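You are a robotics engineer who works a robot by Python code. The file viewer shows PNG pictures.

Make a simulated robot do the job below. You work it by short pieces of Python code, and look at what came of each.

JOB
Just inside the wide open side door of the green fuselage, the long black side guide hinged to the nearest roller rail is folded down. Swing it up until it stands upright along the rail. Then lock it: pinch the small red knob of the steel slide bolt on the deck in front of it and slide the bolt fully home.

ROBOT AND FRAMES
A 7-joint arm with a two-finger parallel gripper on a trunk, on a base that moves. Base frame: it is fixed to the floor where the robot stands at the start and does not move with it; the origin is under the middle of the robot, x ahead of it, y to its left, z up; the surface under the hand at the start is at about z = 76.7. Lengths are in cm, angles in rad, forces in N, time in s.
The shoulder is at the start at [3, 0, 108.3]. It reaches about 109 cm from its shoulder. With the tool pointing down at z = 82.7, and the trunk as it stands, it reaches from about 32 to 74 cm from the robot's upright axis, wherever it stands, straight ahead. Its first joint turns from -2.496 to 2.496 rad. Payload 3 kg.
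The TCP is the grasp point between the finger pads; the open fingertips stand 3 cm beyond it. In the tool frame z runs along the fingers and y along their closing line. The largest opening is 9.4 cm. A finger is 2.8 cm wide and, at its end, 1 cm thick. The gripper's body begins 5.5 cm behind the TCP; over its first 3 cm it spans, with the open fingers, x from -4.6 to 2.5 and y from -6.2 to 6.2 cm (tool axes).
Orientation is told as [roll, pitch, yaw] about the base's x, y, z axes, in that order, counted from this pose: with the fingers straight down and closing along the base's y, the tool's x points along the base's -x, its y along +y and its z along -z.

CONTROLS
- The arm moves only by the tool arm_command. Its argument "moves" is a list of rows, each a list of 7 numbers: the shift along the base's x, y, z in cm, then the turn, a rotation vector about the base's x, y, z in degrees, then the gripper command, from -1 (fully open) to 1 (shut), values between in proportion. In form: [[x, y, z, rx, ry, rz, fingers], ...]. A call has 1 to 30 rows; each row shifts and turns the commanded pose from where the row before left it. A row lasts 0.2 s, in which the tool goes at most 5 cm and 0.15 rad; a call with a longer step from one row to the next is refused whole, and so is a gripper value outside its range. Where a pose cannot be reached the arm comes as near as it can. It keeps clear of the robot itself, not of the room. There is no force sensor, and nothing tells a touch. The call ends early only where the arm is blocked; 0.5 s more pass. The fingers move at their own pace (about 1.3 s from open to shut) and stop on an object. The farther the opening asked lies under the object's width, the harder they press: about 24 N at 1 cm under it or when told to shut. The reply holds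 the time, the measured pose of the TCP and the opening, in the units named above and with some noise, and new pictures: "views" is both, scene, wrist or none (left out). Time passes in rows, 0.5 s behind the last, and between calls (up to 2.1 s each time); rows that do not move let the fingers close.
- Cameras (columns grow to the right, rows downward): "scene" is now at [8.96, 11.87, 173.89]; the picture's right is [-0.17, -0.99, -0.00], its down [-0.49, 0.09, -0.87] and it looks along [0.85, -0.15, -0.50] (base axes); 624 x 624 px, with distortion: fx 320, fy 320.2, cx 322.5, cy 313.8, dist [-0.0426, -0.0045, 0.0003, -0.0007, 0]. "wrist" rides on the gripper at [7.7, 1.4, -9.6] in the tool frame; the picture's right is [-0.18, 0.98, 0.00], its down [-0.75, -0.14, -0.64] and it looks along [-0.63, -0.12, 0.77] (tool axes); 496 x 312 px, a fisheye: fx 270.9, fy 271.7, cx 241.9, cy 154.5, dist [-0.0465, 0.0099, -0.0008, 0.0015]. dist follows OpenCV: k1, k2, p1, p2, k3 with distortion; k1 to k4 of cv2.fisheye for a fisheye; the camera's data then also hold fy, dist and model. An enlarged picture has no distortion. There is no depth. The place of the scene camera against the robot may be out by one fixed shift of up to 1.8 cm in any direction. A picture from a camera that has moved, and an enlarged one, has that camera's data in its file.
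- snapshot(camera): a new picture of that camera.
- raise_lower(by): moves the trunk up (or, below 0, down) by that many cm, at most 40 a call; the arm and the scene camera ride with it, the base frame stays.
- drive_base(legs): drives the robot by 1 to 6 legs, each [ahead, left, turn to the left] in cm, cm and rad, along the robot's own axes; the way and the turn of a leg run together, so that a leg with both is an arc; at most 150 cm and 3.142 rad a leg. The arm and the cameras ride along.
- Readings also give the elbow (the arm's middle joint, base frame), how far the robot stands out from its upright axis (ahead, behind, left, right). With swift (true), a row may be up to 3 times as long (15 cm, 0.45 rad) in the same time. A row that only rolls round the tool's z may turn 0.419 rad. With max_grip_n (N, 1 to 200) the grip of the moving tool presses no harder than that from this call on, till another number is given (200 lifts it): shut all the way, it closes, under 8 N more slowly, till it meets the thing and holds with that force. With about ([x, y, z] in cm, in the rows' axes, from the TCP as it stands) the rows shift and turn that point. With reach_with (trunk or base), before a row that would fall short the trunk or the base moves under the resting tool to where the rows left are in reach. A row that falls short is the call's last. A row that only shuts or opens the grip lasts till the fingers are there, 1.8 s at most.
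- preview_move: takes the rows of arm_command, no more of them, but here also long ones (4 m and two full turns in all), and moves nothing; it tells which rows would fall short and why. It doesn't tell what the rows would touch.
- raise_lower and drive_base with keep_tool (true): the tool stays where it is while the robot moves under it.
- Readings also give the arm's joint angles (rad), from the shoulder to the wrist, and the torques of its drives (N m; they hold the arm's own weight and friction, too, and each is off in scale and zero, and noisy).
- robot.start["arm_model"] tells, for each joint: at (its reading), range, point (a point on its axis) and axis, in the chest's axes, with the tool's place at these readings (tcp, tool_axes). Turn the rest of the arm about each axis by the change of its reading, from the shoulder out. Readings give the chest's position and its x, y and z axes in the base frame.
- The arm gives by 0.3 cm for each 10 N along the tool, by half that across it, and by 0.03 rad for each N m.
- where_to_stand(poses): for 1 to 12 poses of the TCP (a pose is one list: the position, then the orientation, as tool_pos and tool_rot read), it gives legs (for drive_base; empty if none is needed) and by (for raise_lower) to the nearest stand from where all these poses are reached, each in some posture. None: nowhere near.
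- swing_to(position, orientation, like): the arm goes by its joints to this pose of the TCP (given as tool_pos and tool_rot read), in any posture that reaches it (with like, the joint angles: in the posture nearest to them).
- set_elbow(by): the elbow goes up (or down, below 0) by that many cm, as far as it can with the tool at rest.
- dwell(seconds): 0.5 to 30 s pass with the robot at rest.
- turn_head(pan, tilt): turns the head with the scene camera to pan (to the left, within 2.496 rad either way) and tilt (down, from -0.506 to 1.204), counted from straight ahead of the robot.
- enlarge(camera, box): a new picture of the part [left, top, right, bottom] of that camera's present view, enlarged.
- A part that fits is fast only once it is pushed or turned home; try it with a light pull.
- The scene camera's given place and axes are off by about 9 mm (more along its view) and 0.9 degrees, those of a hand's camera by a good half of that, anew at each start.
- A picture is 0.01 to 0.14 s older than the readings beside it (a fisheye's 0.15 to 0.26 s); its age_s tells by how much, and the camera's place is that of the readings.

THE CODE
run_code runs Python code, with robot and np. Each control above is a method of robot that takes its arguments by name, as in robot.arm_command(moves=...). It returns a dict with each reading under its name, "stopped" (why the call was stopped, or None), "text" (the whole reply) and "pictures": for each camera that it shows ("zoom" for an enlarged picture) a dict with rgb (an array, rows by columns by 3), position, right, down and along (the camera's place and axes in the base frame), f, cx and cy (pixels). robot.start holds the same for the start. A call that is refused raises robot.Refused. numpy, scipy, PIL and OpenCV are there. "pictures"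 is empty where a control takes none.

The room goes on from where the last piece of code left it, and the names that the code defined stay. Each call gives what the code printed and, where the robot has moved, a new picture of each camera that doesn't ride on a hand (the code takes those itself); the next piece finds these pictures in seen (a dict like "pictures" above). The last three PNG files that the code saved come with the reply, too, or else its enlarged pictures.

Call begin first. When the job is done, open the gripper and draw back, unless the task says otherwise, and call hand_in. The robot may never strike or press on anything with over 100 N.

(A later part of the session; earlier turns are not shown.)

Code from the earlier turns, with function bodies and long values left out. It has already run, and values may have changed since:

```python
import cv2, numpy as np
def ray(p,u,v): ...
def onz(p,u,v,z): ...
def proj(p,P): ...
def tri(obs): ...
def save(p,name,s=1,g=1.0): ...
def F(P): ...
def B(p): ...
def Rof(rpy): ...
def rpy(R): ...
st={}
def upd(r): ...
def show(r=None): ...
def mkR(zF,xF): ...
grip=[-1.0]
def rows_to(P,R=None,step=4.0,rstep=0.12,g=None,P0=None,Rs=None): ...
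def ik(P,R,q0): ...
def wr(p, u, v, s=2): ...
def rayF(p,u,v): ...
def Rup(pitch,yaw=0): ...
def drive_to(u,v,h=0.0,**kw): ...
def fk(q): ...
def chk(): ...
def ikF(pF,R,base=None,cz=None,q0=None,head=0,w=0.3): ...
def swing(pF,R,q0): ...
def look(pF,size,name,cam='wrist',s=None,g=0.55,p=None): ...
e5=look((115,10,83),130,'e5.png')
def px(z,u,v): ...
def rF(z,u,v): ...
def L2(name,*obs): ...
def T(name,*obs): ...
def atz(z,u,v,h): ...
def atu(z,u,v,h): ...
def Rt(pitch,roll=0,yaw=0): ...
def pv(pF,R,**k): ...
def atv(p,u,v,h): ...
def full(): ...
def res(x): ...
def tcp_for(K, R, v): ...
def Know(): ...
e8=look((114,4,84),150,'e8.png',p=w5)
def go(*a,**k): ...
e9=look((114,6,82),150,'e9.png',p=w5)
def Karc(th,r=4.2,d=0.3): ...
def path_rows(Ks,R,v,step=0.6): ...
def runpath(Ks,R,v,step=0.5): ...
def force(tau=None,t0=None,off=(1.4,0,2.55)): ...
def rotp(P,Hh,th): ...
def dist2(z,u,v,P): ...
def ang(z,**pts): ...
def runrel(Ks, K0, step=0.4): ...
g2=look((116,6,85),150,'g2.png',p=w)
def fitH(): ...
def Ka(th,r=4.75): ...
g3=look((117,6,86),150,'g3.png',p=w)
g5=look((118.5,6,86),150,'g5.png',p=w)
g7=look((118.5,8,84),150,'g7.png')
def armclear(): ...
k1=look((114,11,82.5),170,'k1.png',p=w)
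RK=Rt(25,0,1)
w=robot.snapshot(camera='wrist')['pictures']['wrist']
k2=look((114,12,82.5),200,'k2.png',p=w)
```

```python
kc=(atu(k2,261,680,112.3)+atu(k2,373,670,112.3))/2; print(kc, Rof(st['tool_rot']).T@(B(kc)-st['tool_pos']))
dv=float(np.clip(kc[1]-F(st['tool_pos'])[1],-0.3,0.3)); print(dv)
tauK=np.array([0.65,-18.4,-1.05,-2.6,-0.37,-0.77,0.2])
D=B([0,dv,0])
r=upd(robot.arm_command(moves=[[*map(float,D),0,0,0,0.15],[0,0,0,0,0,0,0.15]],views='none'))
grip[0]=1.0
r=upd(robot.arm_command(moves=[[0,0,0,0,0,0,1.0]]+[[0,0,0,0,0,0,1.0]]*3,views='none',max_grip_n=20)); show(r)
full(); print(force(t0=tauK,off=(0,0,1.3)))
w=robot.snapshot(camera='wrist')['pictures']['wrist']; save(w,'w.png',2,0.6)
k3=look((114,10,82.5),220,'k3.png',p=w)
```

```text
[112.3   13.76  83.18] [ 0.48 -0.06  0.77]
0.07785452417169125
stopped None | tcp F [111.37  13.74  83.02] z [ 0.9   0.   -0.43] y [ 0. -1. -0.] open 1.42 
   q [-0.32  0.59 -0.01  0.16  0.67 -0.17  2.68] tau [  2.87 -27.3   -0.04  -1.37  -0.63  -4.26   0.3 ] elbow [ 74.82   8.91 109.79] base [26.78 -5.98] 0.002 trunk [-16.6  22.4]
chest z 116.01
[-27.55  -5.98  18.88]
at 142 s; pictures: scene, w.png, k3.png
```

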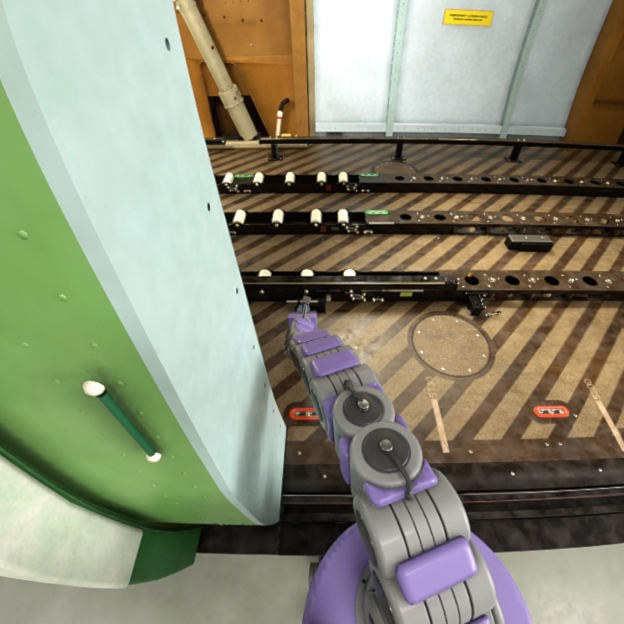

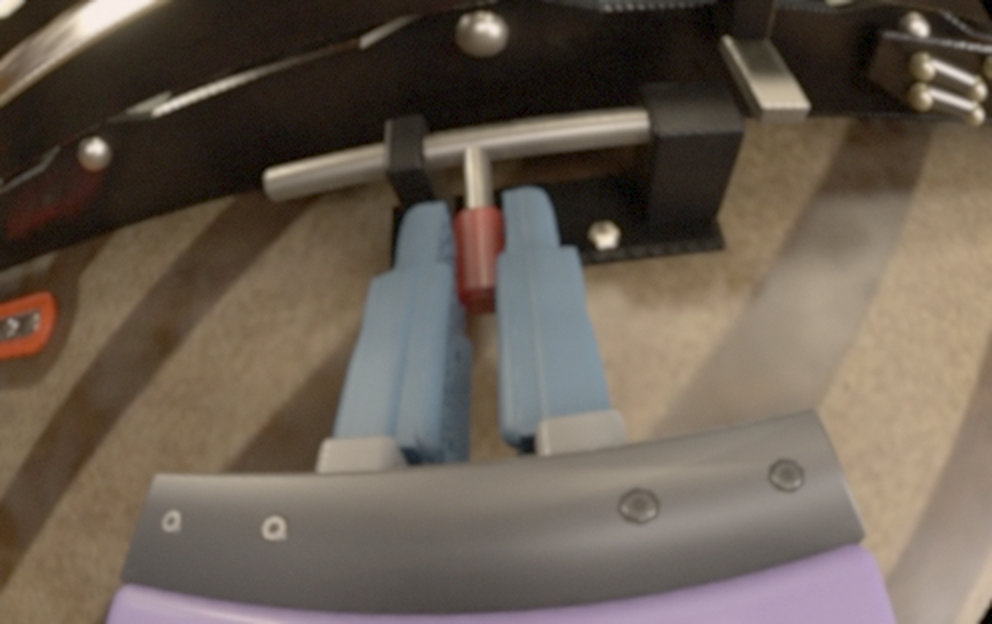

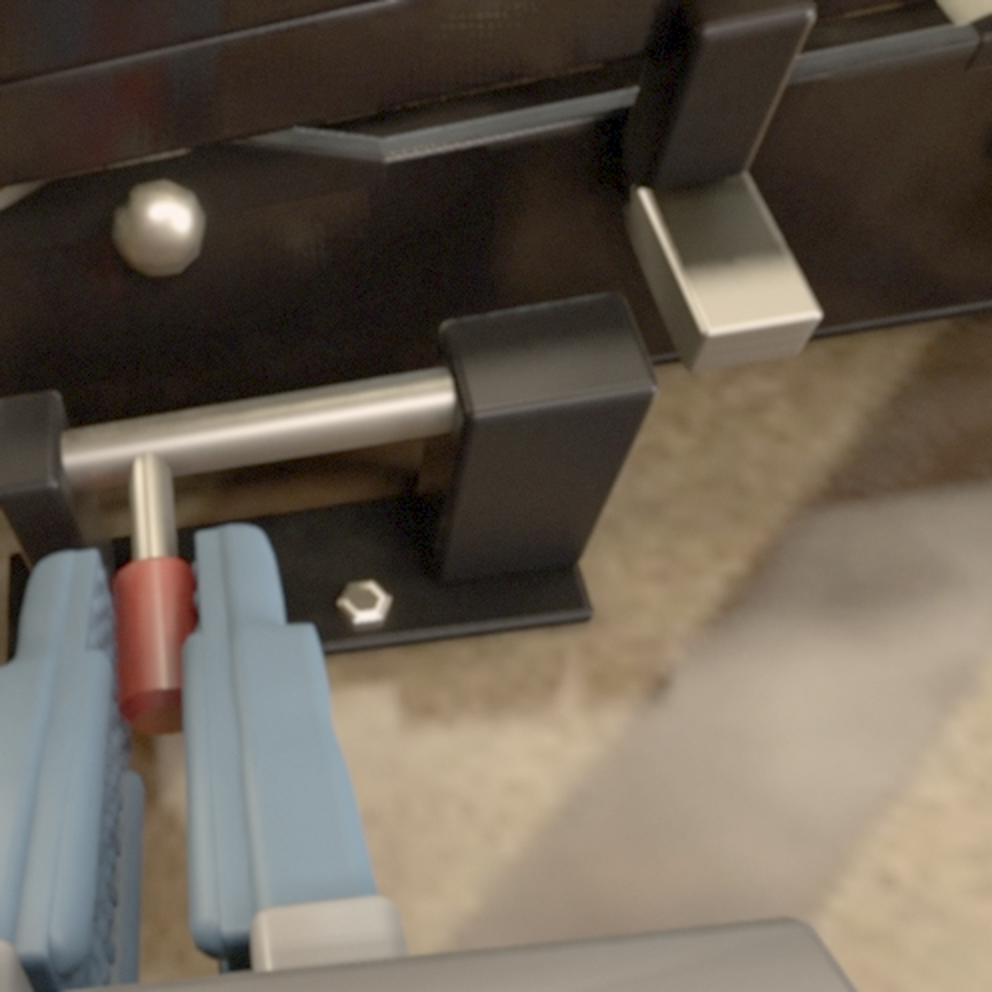

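```python
def slide(dv,step=0.3,du=0,dz=0):
    n=max(1,int(np.ceil(abs(dv)/step))); D=B([du,dv,dz])/n
    r=upd(robot.arm_command(moves=[[*map(float,D),0,0,0,grip[0]]]*n,views='none')); show(r)
    for l in r['text'].split('\n'):
        if 'reach' in l: print('   !!',l)
    full(); print(F(st['tool_pos']),'tau',st['joint torques'],'F',force(t0=tauK,off=(0,0,1.3))); return r
r=slide(-1.0)
k4=look((115,8,82.5),220,'k4.png')
if not r['stopped']:
    r=slide(-1.2)
k5=look((115,8,82.5),220,'k5.png')
```

```text
stopped None | tcp F [111.33  12.81  83.17] z [ 0.9   0.01 -0.43] y [ 0.01 -1.   -0.  ] open 1.42 
   q [-0.28  0.59 -0.02  0.17  0.64 -0.17  2.7 ] tau [  3.17 -26.66   0.26  -1.64  -0.53  -3.82   0.12] elbow [ 75.33   8.32 109.98] base [26.77 -5.98] 0.002 trunk [-16.6  22.4]
chest z 116.05
[111.4   12.81  83.08] tau [  2.61 -31.15  -2.01   3.04  -0.92  -5.47   0.31] F [-29.32  -5.75  20.  ]
stopped None | tcp F [111.2   11.73  83.19] z [ 0.9   0.   -0.43] y [ 0. -1. -0.] open 1.42 
   q [-0.23  0.58 -0.04  0.18  0.6  -0.18  2.74] tau [  0.24 -12.69   1.23  -7.98  -0.28   0.8   -0.12] elbow [ 75.45   7.13 110.64] base [26.71 -5.96] 0.002 trunk [-16.6  22.4]
chest z 116.07
[111.24  11.67  83.17] tau [-0.7  -8.24  0.95 -9.9  -0.15  4.04 -0.45] F [ 32.91   5.99 -21.32]
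at 145 s; pictures: scene, k4.png, k5.png
```

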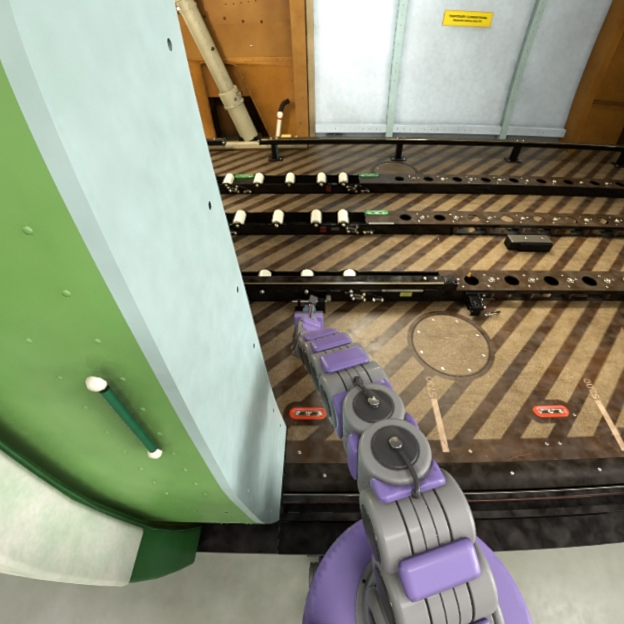

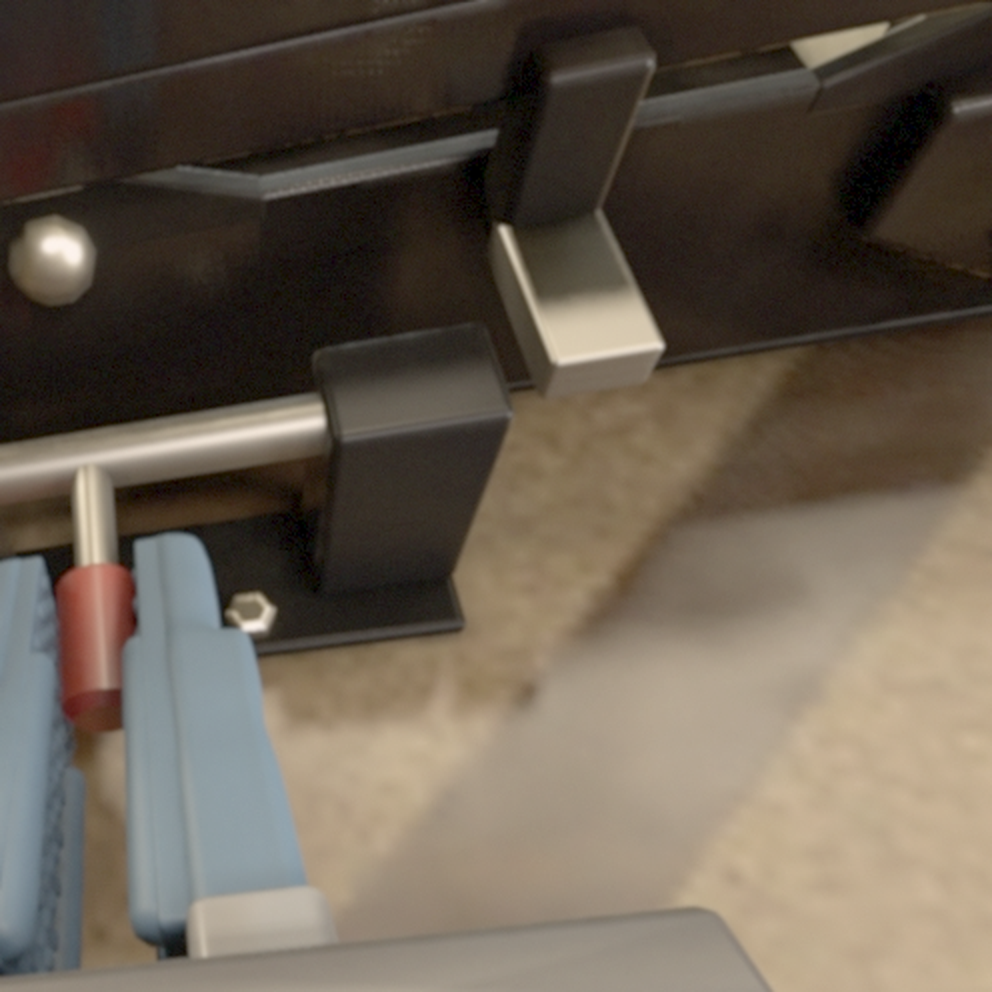

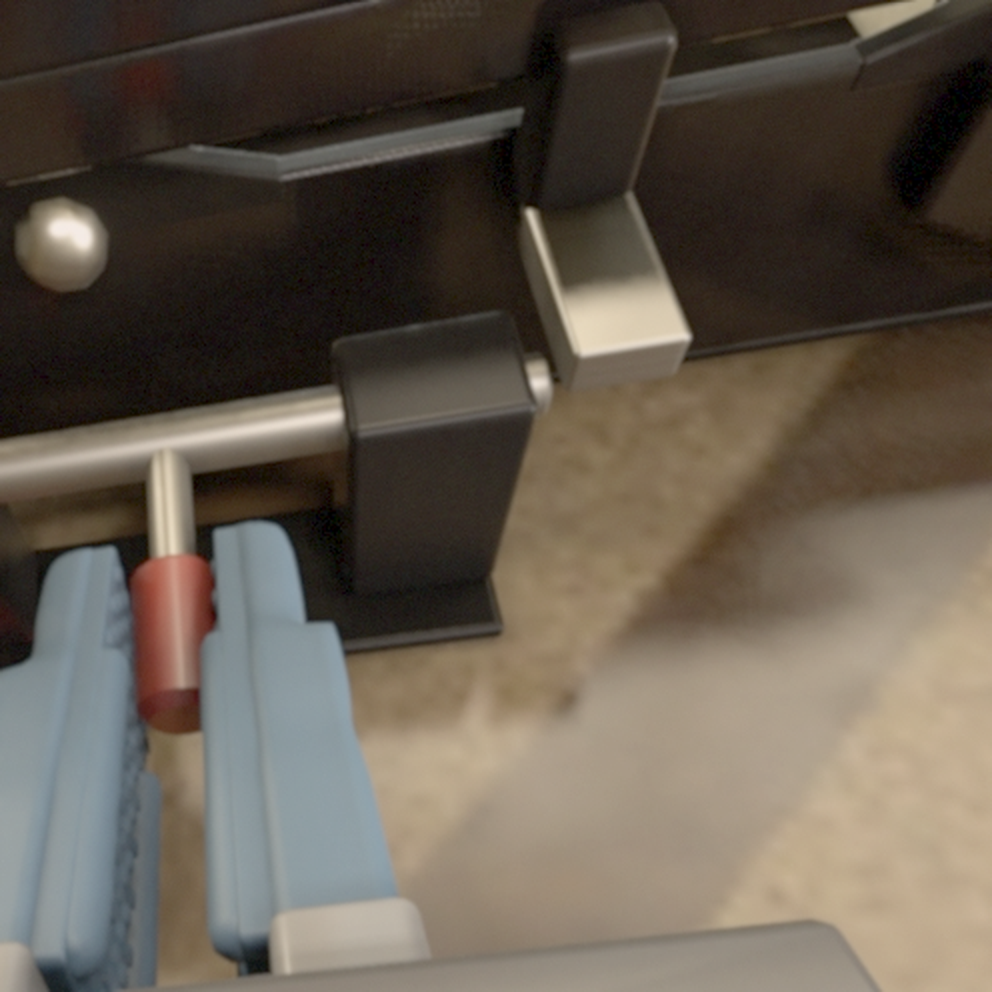

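```python
for dv in (-1.0,-0.7,-0.4,-0.3,-0.3,-0.25,-0.25):
    r=slide(dv,0.25)
    if r['stopped'] or st['joint torques'][0]>8: break
w=robot.snapshot(camera='wrist')['pictures']['wrist']; save(w,'w.png',2,0.6)
k6=look((115.5,6.5,82.5),200,'k6.png',p=w)
```

```text
stopped None | tcp F [111.32  10.85  83.14] z [ 0.9   0.01 -0.43] y [ 0.01 -1.   -0.  ] open 1.42 
   q [-0.2   0.58 -0.06  0.19  0.57 -0.18  2.76] tau [  1.96 -18.75   1.86  -6.35  -0.32  -2.06  -0.19] elbow [ 75.52   6.31 110.89] base [26.71 -5.96] 0.002 trunk [-16.6  22.4]
chest z 116.03
[111.35  10.8   83.13] tau [ -0.27 -11.25   1.04 -10.65  -0.29   2.69  -0.24] F [ 29.3    4.94 -17.99]
stopped None | tcp F [111.38  10.03  83.03] z [ 0.9   0.01 -0.43] y [ 0.01 -1.   -0.  ] open 1.42 
   q [-0.19  0.58 -0.06  0.19  0.56 -0.18  2.76] tau [  3.83 -29.83  -1.35   0.16  -0.66  -6.07   0.47] elbow [ 75.44   6.06 110.44] base [26.77 -5.97] 0.002 trunk [-16.6  22.4]
chest z 116.05
[111.37   9.91  83.  ] tau [  2.57 -28.85  -1.12   2.75  -0.64  -5.85   0.25] F [-28.18  -5.87  19.33]
stopped None | tcp F [111.4    9.98  83.13] z [ 0.9   0.01 -0.43] y [ 0.01 -1.   -0.  ] open 1.42 
   q [-0.17  0.58 -0.06  0.19  0.55 -0.18  2.77] tau [  4.9  -22.21   3.71  -6.18  -0.06  -2.9    0.13] elbow [ 75.73   5.98 110.48] base [27.03 -5.79] 0.011 trunk [-16.6  22.4]
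chest z 116.12
[111.42   9.97  83.14] tau [  6.52 -29.32   5.38  -1.22  -0.01  -7.35   0.34] F [-19.46  -9.09  15.46]
stopped None | tcp F [111.43   9.96  83.16] z [ 0.91  0.01 -0.42] y [ 0.01 -1.   -0.  ] open 1.43 
   q [-0.16  0.58 -0.07  0.19  0.54 -0.18  2.78] tau [ 12.4  -24.44  12.69   1.92   1.02  -7.65   0.06] elbow [ 76.03   5.21 110.28] base [27.04 -5.8 ] 0.011 trunk [-16.6  22.4]
chest z 116.1
[111.44   9.96  83.16] tau [ 13.31 -29.42  13.17   4.54   0.94 -10.03   0.33] F [-29.35 -17.39  21.22]
at 151 s; pictures: scene, w.png, k6.png
```

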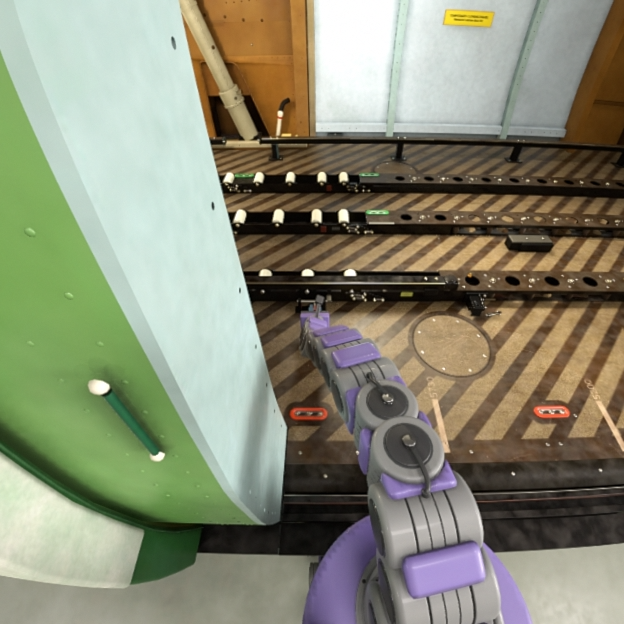

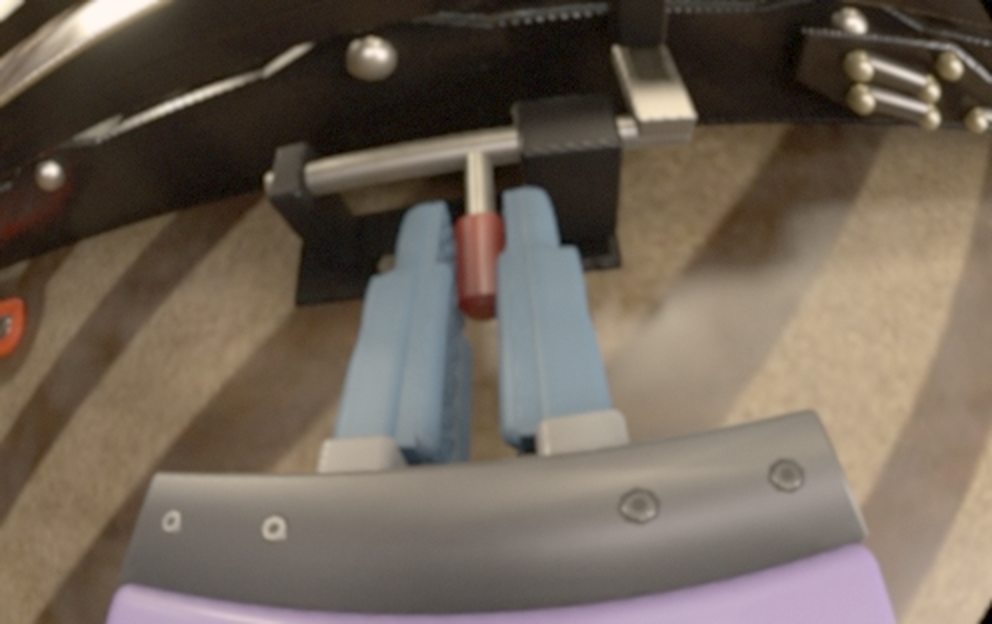

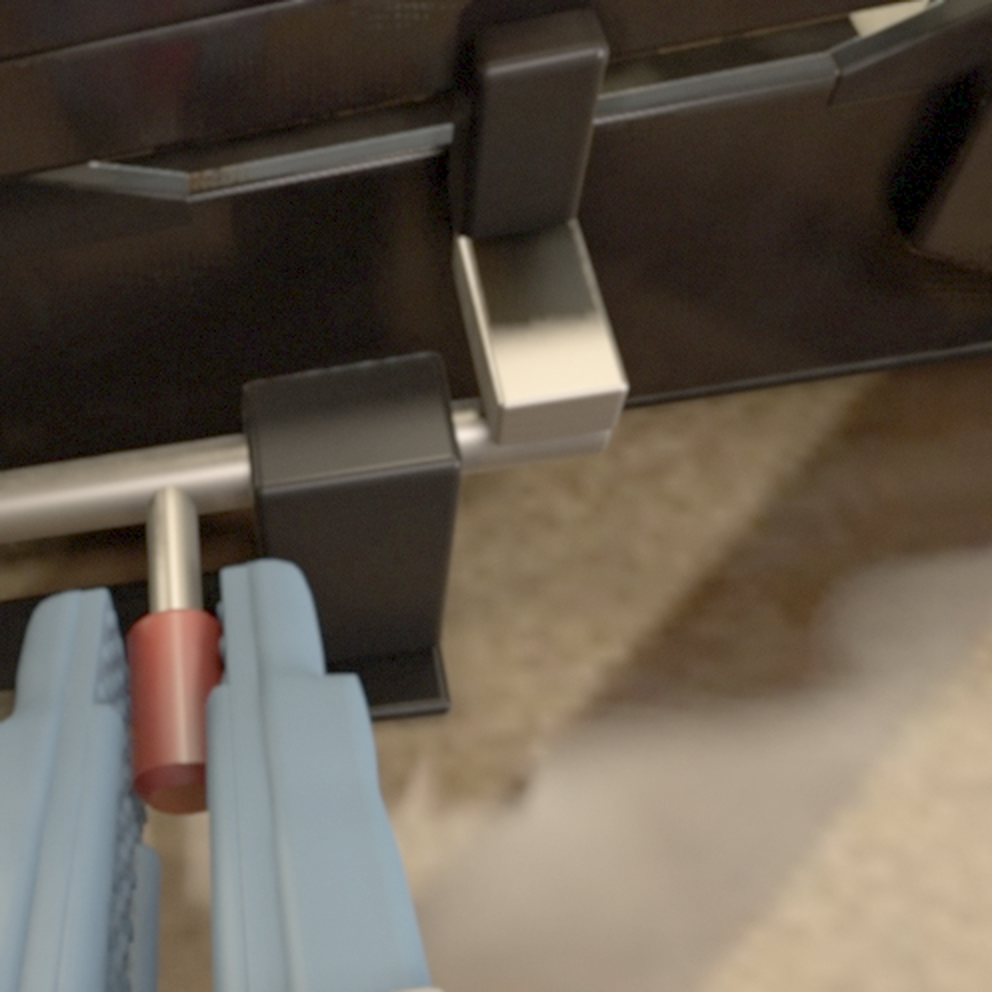

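```python
def gaps(z,stem,post,u0=116.4):
    a=atu(z,*stem,116.1); b=atu(z,*post,u0); return round(a[1],2),round(b[1],2),round(abs(a[1]-b[1]),2)
print('start: to left post',gaps(k2,(310,455),(216,445)),'to right post',gaps(k2,(310,455),(700,385)))
print('now: to right post',gaps(k6,(173,500),(249,472)))
r=upd(robot.arm_command(moves=[[0,0,0,0,0,0,1.0]]*2,views='none',max_grip_n=200))
r=slide(-0.35,0.18)
k7=look((115.5,6.5,82.5),200,'k7.png')
```

```text
start: to left post (np.float64(13.75), np.float64(15.03), np.float64(1.27)) to right post (np.float64(13.75), np.float64(8.47), np.float64(5.28))
now: to right post (np.float64(9.84), np.float64(8.7), np.float64(1.14))
stopped None | tcp F [111.41   9.95  83.17] z [ 0.91  0.02 -0.42] y [ 0.02 -1.   -0.01] open 1.42 
   q [-0.13  0.57 -0.09  0.2   0.52 -0.19  2.8 ] tau [15.23 -7.7  20.62  4.    2.04 -3.2  -0.27] elbow [ 75.81   4.95 111.03] base [26.98 -5.8 ] 0.011 trunk [-16.6  22.4]
chest z 116.06
[111.41   9.94  83.17] tau [14.83 -4.74 22.46 -0.53  2.19 -1.48 -0.36] F [ 25.05 -12.63 -17.34]
at 153 s; pictures: scene, k7.png
```

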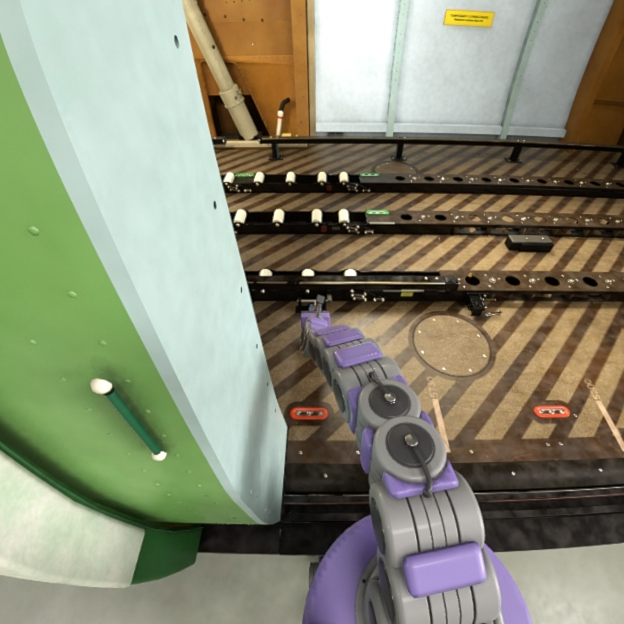

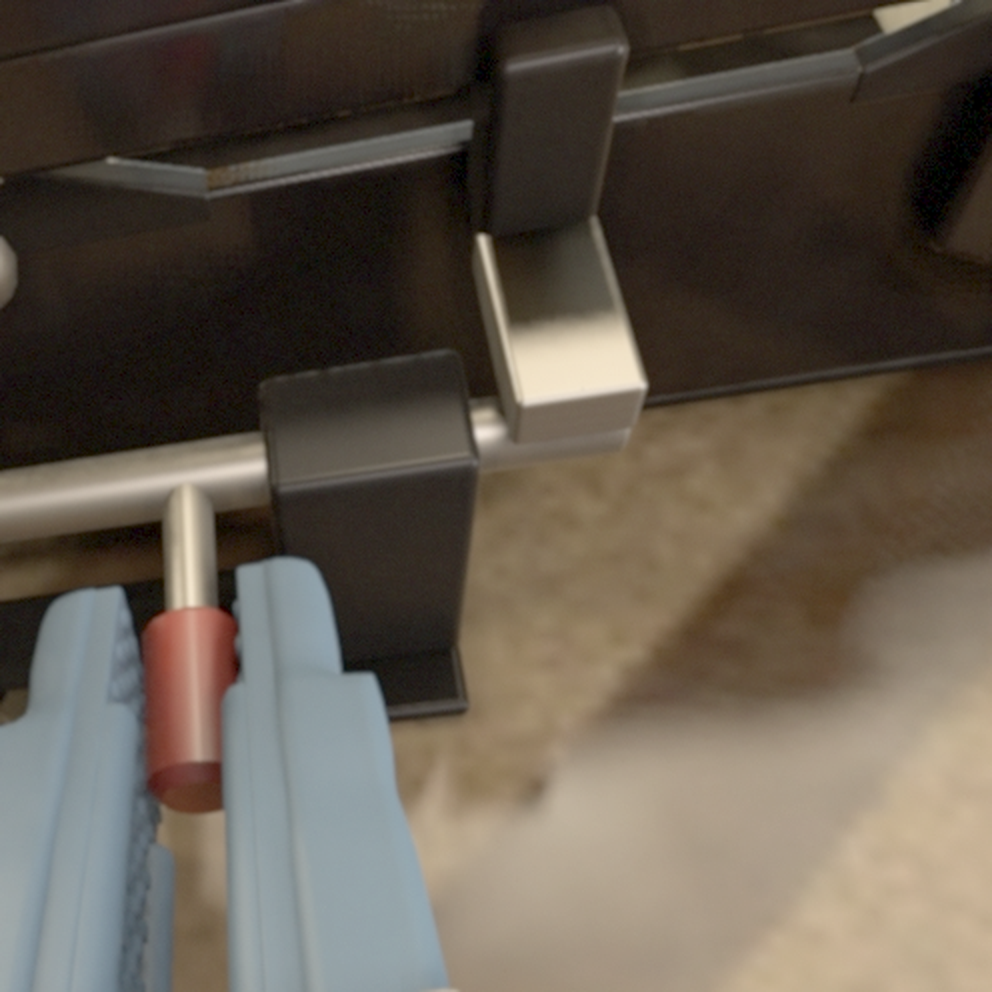

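```python
r=slide(0.8,0.2)
grip[0]=0.15
r=upd(robot.arm_command(moves=[[0,0,0,0,0,0,0.15]]*3,views='none')); show(r)
k8=look((115.5,8,82.5),220,'k8.png')
p0=F(st['tool_pos'])
r=go(p0+np.array([-4.5,0,2.1]),RK,step=0.8); full(); armclear()
w=robot.snapshot(camera='wrist')['pictures']['wrist']; save(w,'w.png',2,0.6)
k9=look((116,9,83),200,'k9.png',p=w)
```

```text
stopped None | tcp F [111.42   9.97  83.16] z [ 0.91  0.01 -0.42] y [ 0.01 -1.   -0.  ] open 1.42 
   q [-0.16  0.58 -0.07  0.2   0.55 -0.19  2.78] tau [  4.97 -14.71   6.94   0.39   0.5   -1.96  -0.12] elbow [ 75.62   5.47 110.88] base [26.99 -5.81] 0.011 trunk [-16.6  22.4]
chest z 116.11
[111.41   9.98  83.17] tau [ 3.7  -8.45  5.07 -4.71  0.26  1.51 -0.3 ] F [ 21.63  -0.18 -14.99]
stopped None | tcp F [111.31   9.71  83.09] z [ 0.9   0.01 -0.43] y [ 0.01 -1.   -0.  ] open 4.0 
   q [-0.15  0.58 -0.07  0.19  0.54 -0.18  2.78] tau [  1.01 -18.75  -1.6   -2.29  -0.44  -0.95   0.3 ] elbow [ 75.93   5.02 110.85] base [27.01 -5.8 ] 0.011 trunk [-16.6  22.4]
stopped None | tcp F [106.96   9.8   85.13] z [ 0.91  0.01 -0.42] y [ 0.01 -1.    0.  ] open 4.0 
   q [-0.09  0.52 -0.15  0.28  0.52 -0.25  2.91] tau [  0.27 -17.96  -1.03  -1.54  -0.25  -0.87   0.09] elbow [ 74.43   6.12 114.87] base [27.   -5.81] 0.011 trunk [-16.6  22.4]
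chest z 116.04
arm v at u=45,60,71: [-4.63  0.19  4.8 ] chest z 116.04
at 158 s; pictures: scene, k8.png, w.png, k9.png
```

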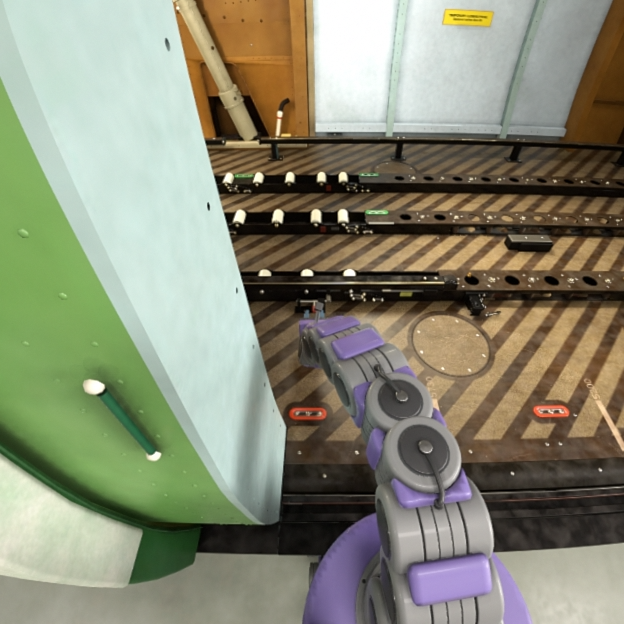

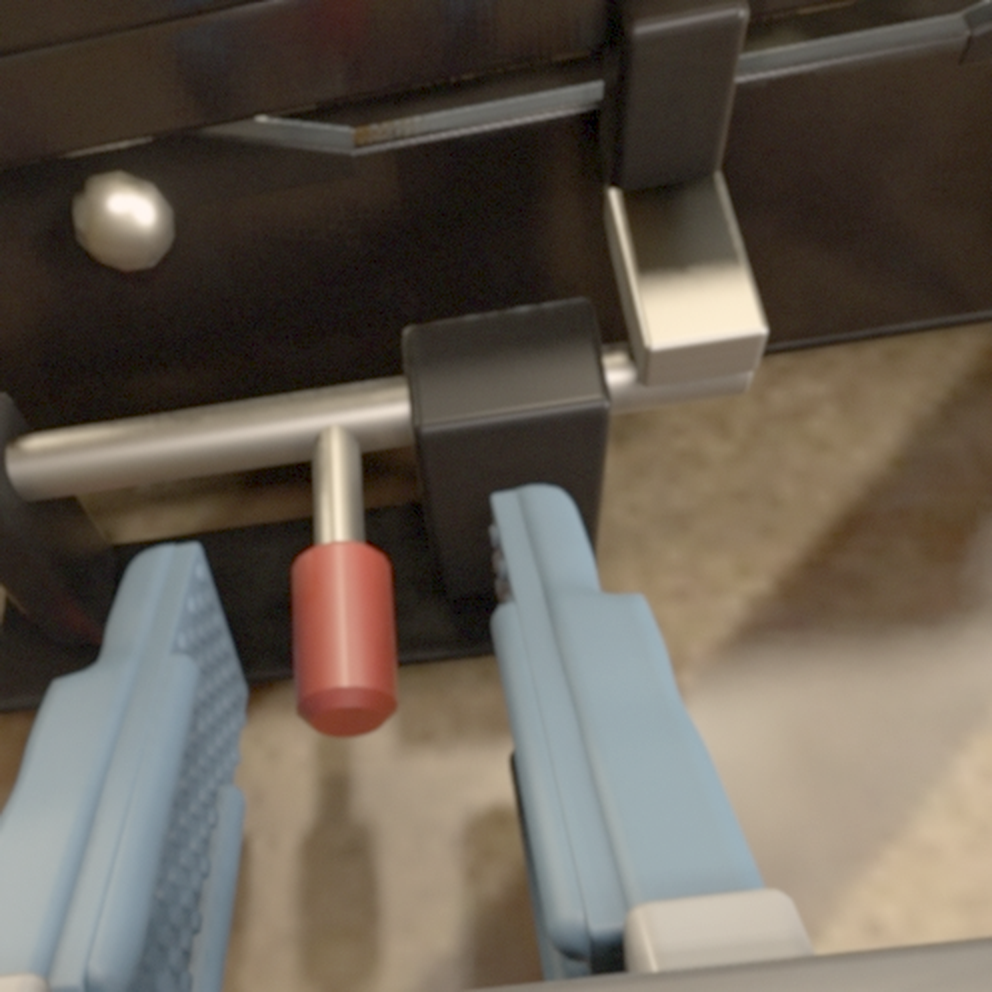

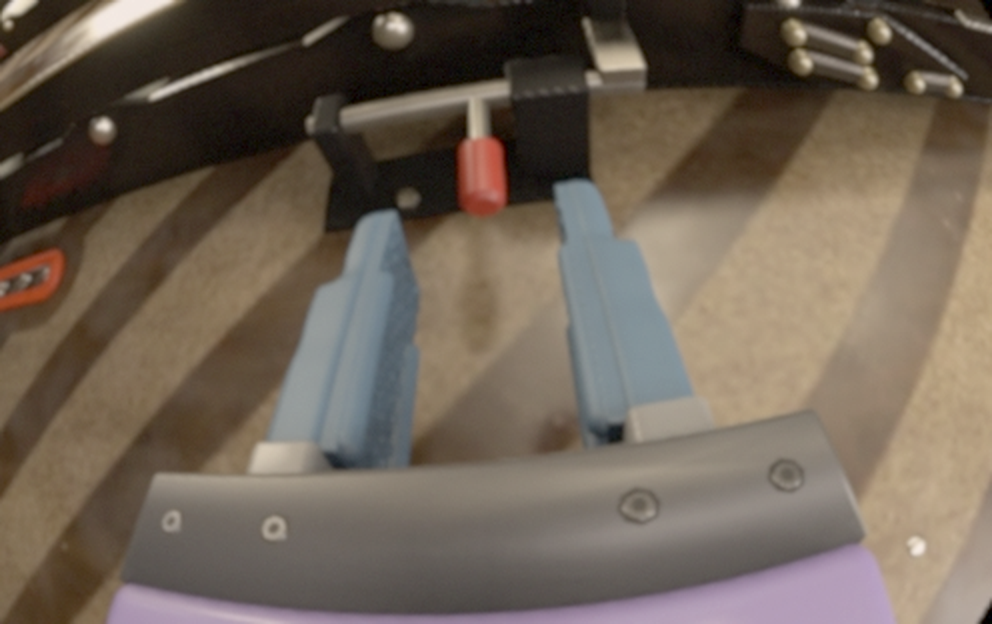

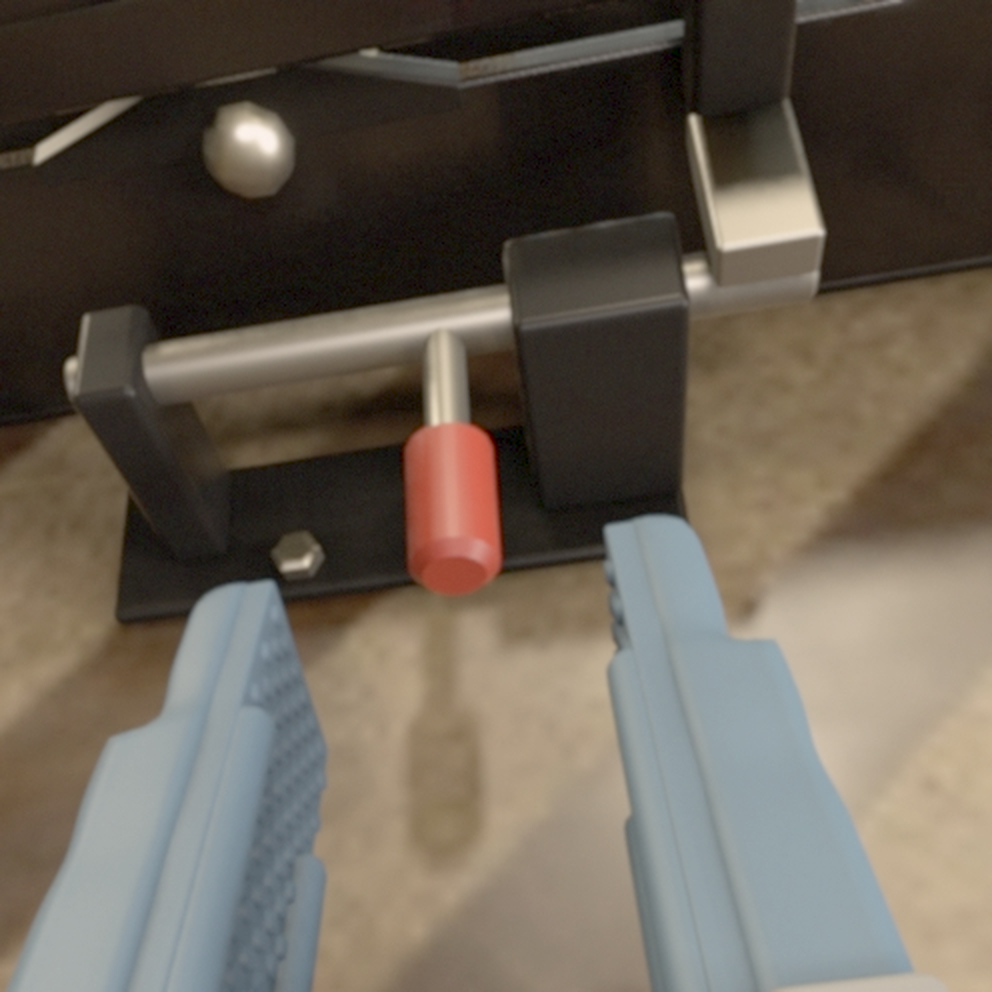

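```python
print('gap',gaps(k8,(337,438),(411,412)),gaps(k9,(445,340),(512,318)))
R1=Rt(28,-14,-2)
if pv((104,2,92),R1): r=go((104,2,92),R1,step=2,g=-1.0)
full(); armclear()
wf=look((118,6,86),170,'wf.png')
R2=Rt(40,-25,-4)
if pv((96,-12,103),R2): r=go((96,-12,103),R2,step=3)
full(); armclear()
r=drive_to(12,-14)
r=upd(robot.dwell(seconds=3)); show(r)
sf=look((118,8,84),104,'sf.png',cam='scene')
```

```text
gap (np.float64(9.8), np.float64(8.63), np.float64(1.17)) (np.float64(9.84), np.float64(8.67), np.float64(1.16))
every row is in reach
stopped None | tcp F [103.75   1.81  92.21] z [ 0.88 -0.03 -0.47] y [ 0.08 -0.97  0.21] open 9.4 
   q [-0.    0.42 -0.18  0.39  0.4  -0.25  2.88] tau [  0.04 -17.86   0.23  -1.85   0.12  -1.11   0.21] elbow [ 73.2    2.12 123.97] base [26.99 -5.81] 0.011 trunk [-16.6  22.4]
chest z 116.0
arm v at u=45,60,71: [-5.87 -1.22  2.05] chest z 116.0
every row is in reach
stopped None | tcp F [ 95.88 -11.89 103.17] z [ 0.77 -0.05 -0.64] y [ 0.21 -0.92  0.32] open 9.4 
   q [ 0.03  0.27  0.1   0.49  0.02 -0.17  2.51] tau [  0.41 -16.83  -1.14   2.28  -0.17  -1.81   0.25] elbow [ 68.2  -11.58 138.67] base [26.84 -6.19] 0.005 trunk [-16.6  22.4]
chest z 115.95
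arm v at u=45,60,71: [ -7.2  -10.71 -10.98] chest z 115.95
stopped None | tcp F [ 81.34 -20.05 103.  ] z [ 0.77 -0.05 -0.64] y [ 0.2  -0.92  0.32] open 9.4 
   q [ 0.03  0.27  0.1   0.49  0.02 -0.16  2.51] tau [ -0.76 -16.09  -1.38  -2.21  -0.25  -0.84   0.32] elbow [ 52.97 -19.1  138.88] base [ 12.23 -14.22] -0.004 trunk [-16.8  22.2]
stopped None | tcp F [ 81.33 -19.56 103.04] z [ 0.76 -0.06 -0.64] y [ 0.2  -0.92  0.33] open 9.4 
   q [ 0.04  0.27  0.1   0.49  0.02 -0.16  2.51] tau [  0.29 -15.64  -2.    -1.61  -0.04  -0.79   0.23] elbow [ 52.97 -19.1  138.88] base [ 12.12 -13.7 ] 0.004 trunk [-16.8  22.2]
at 168 s; pictures: scene, wf.png, sf.png
```

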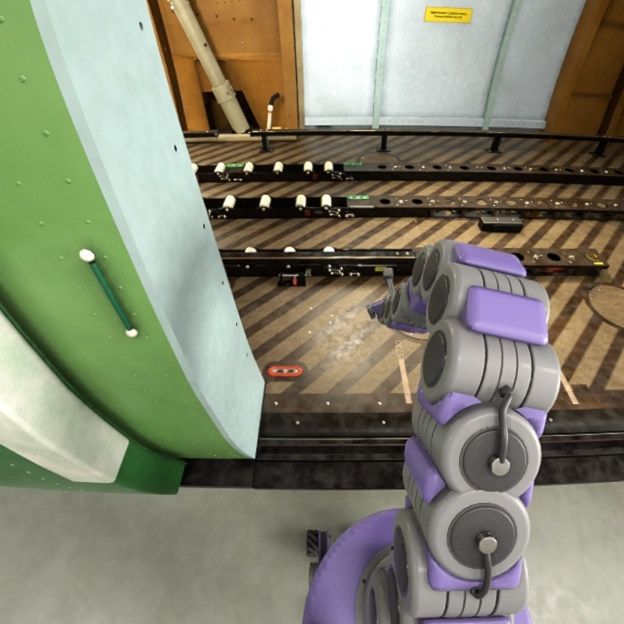

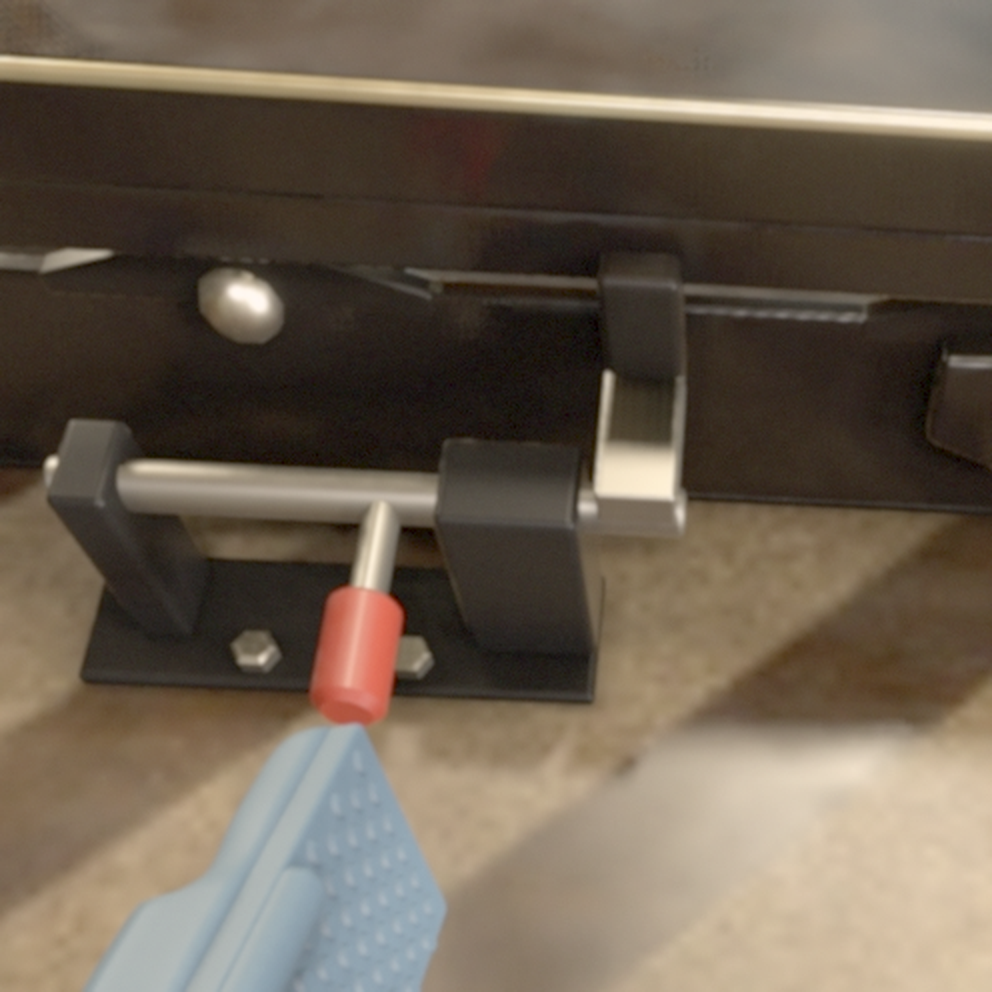

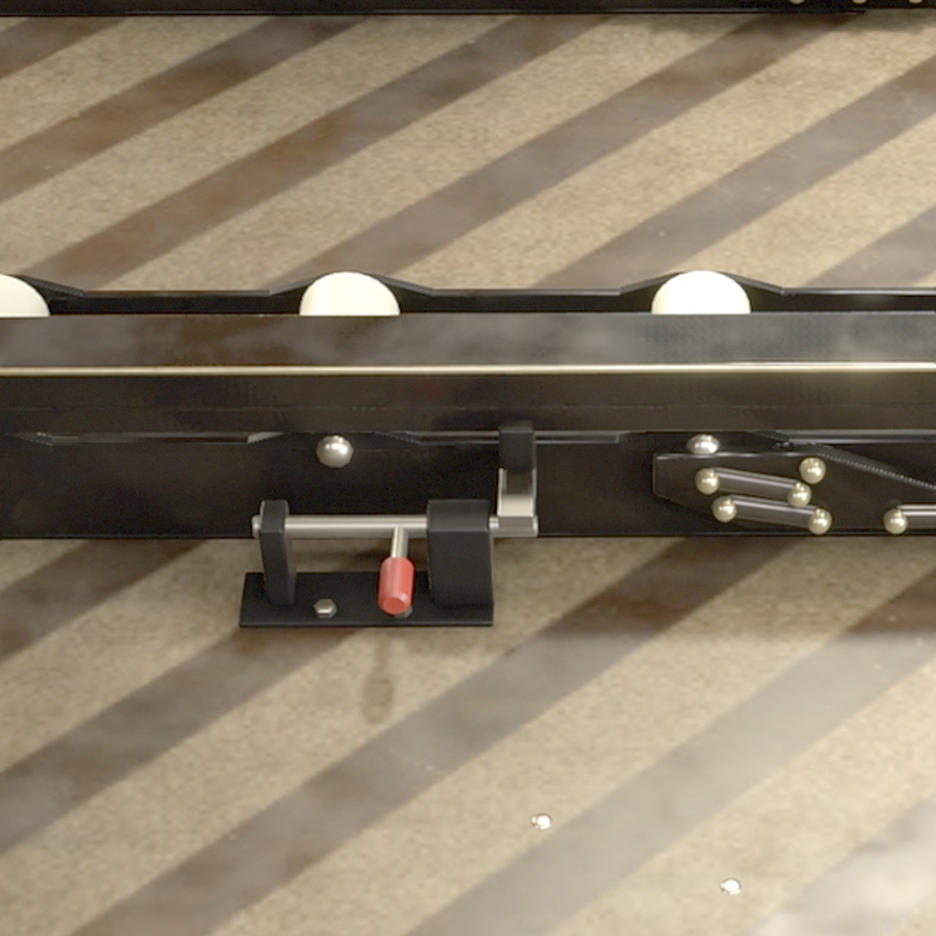

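Request:
hand_in()

```text
Handed in.
```

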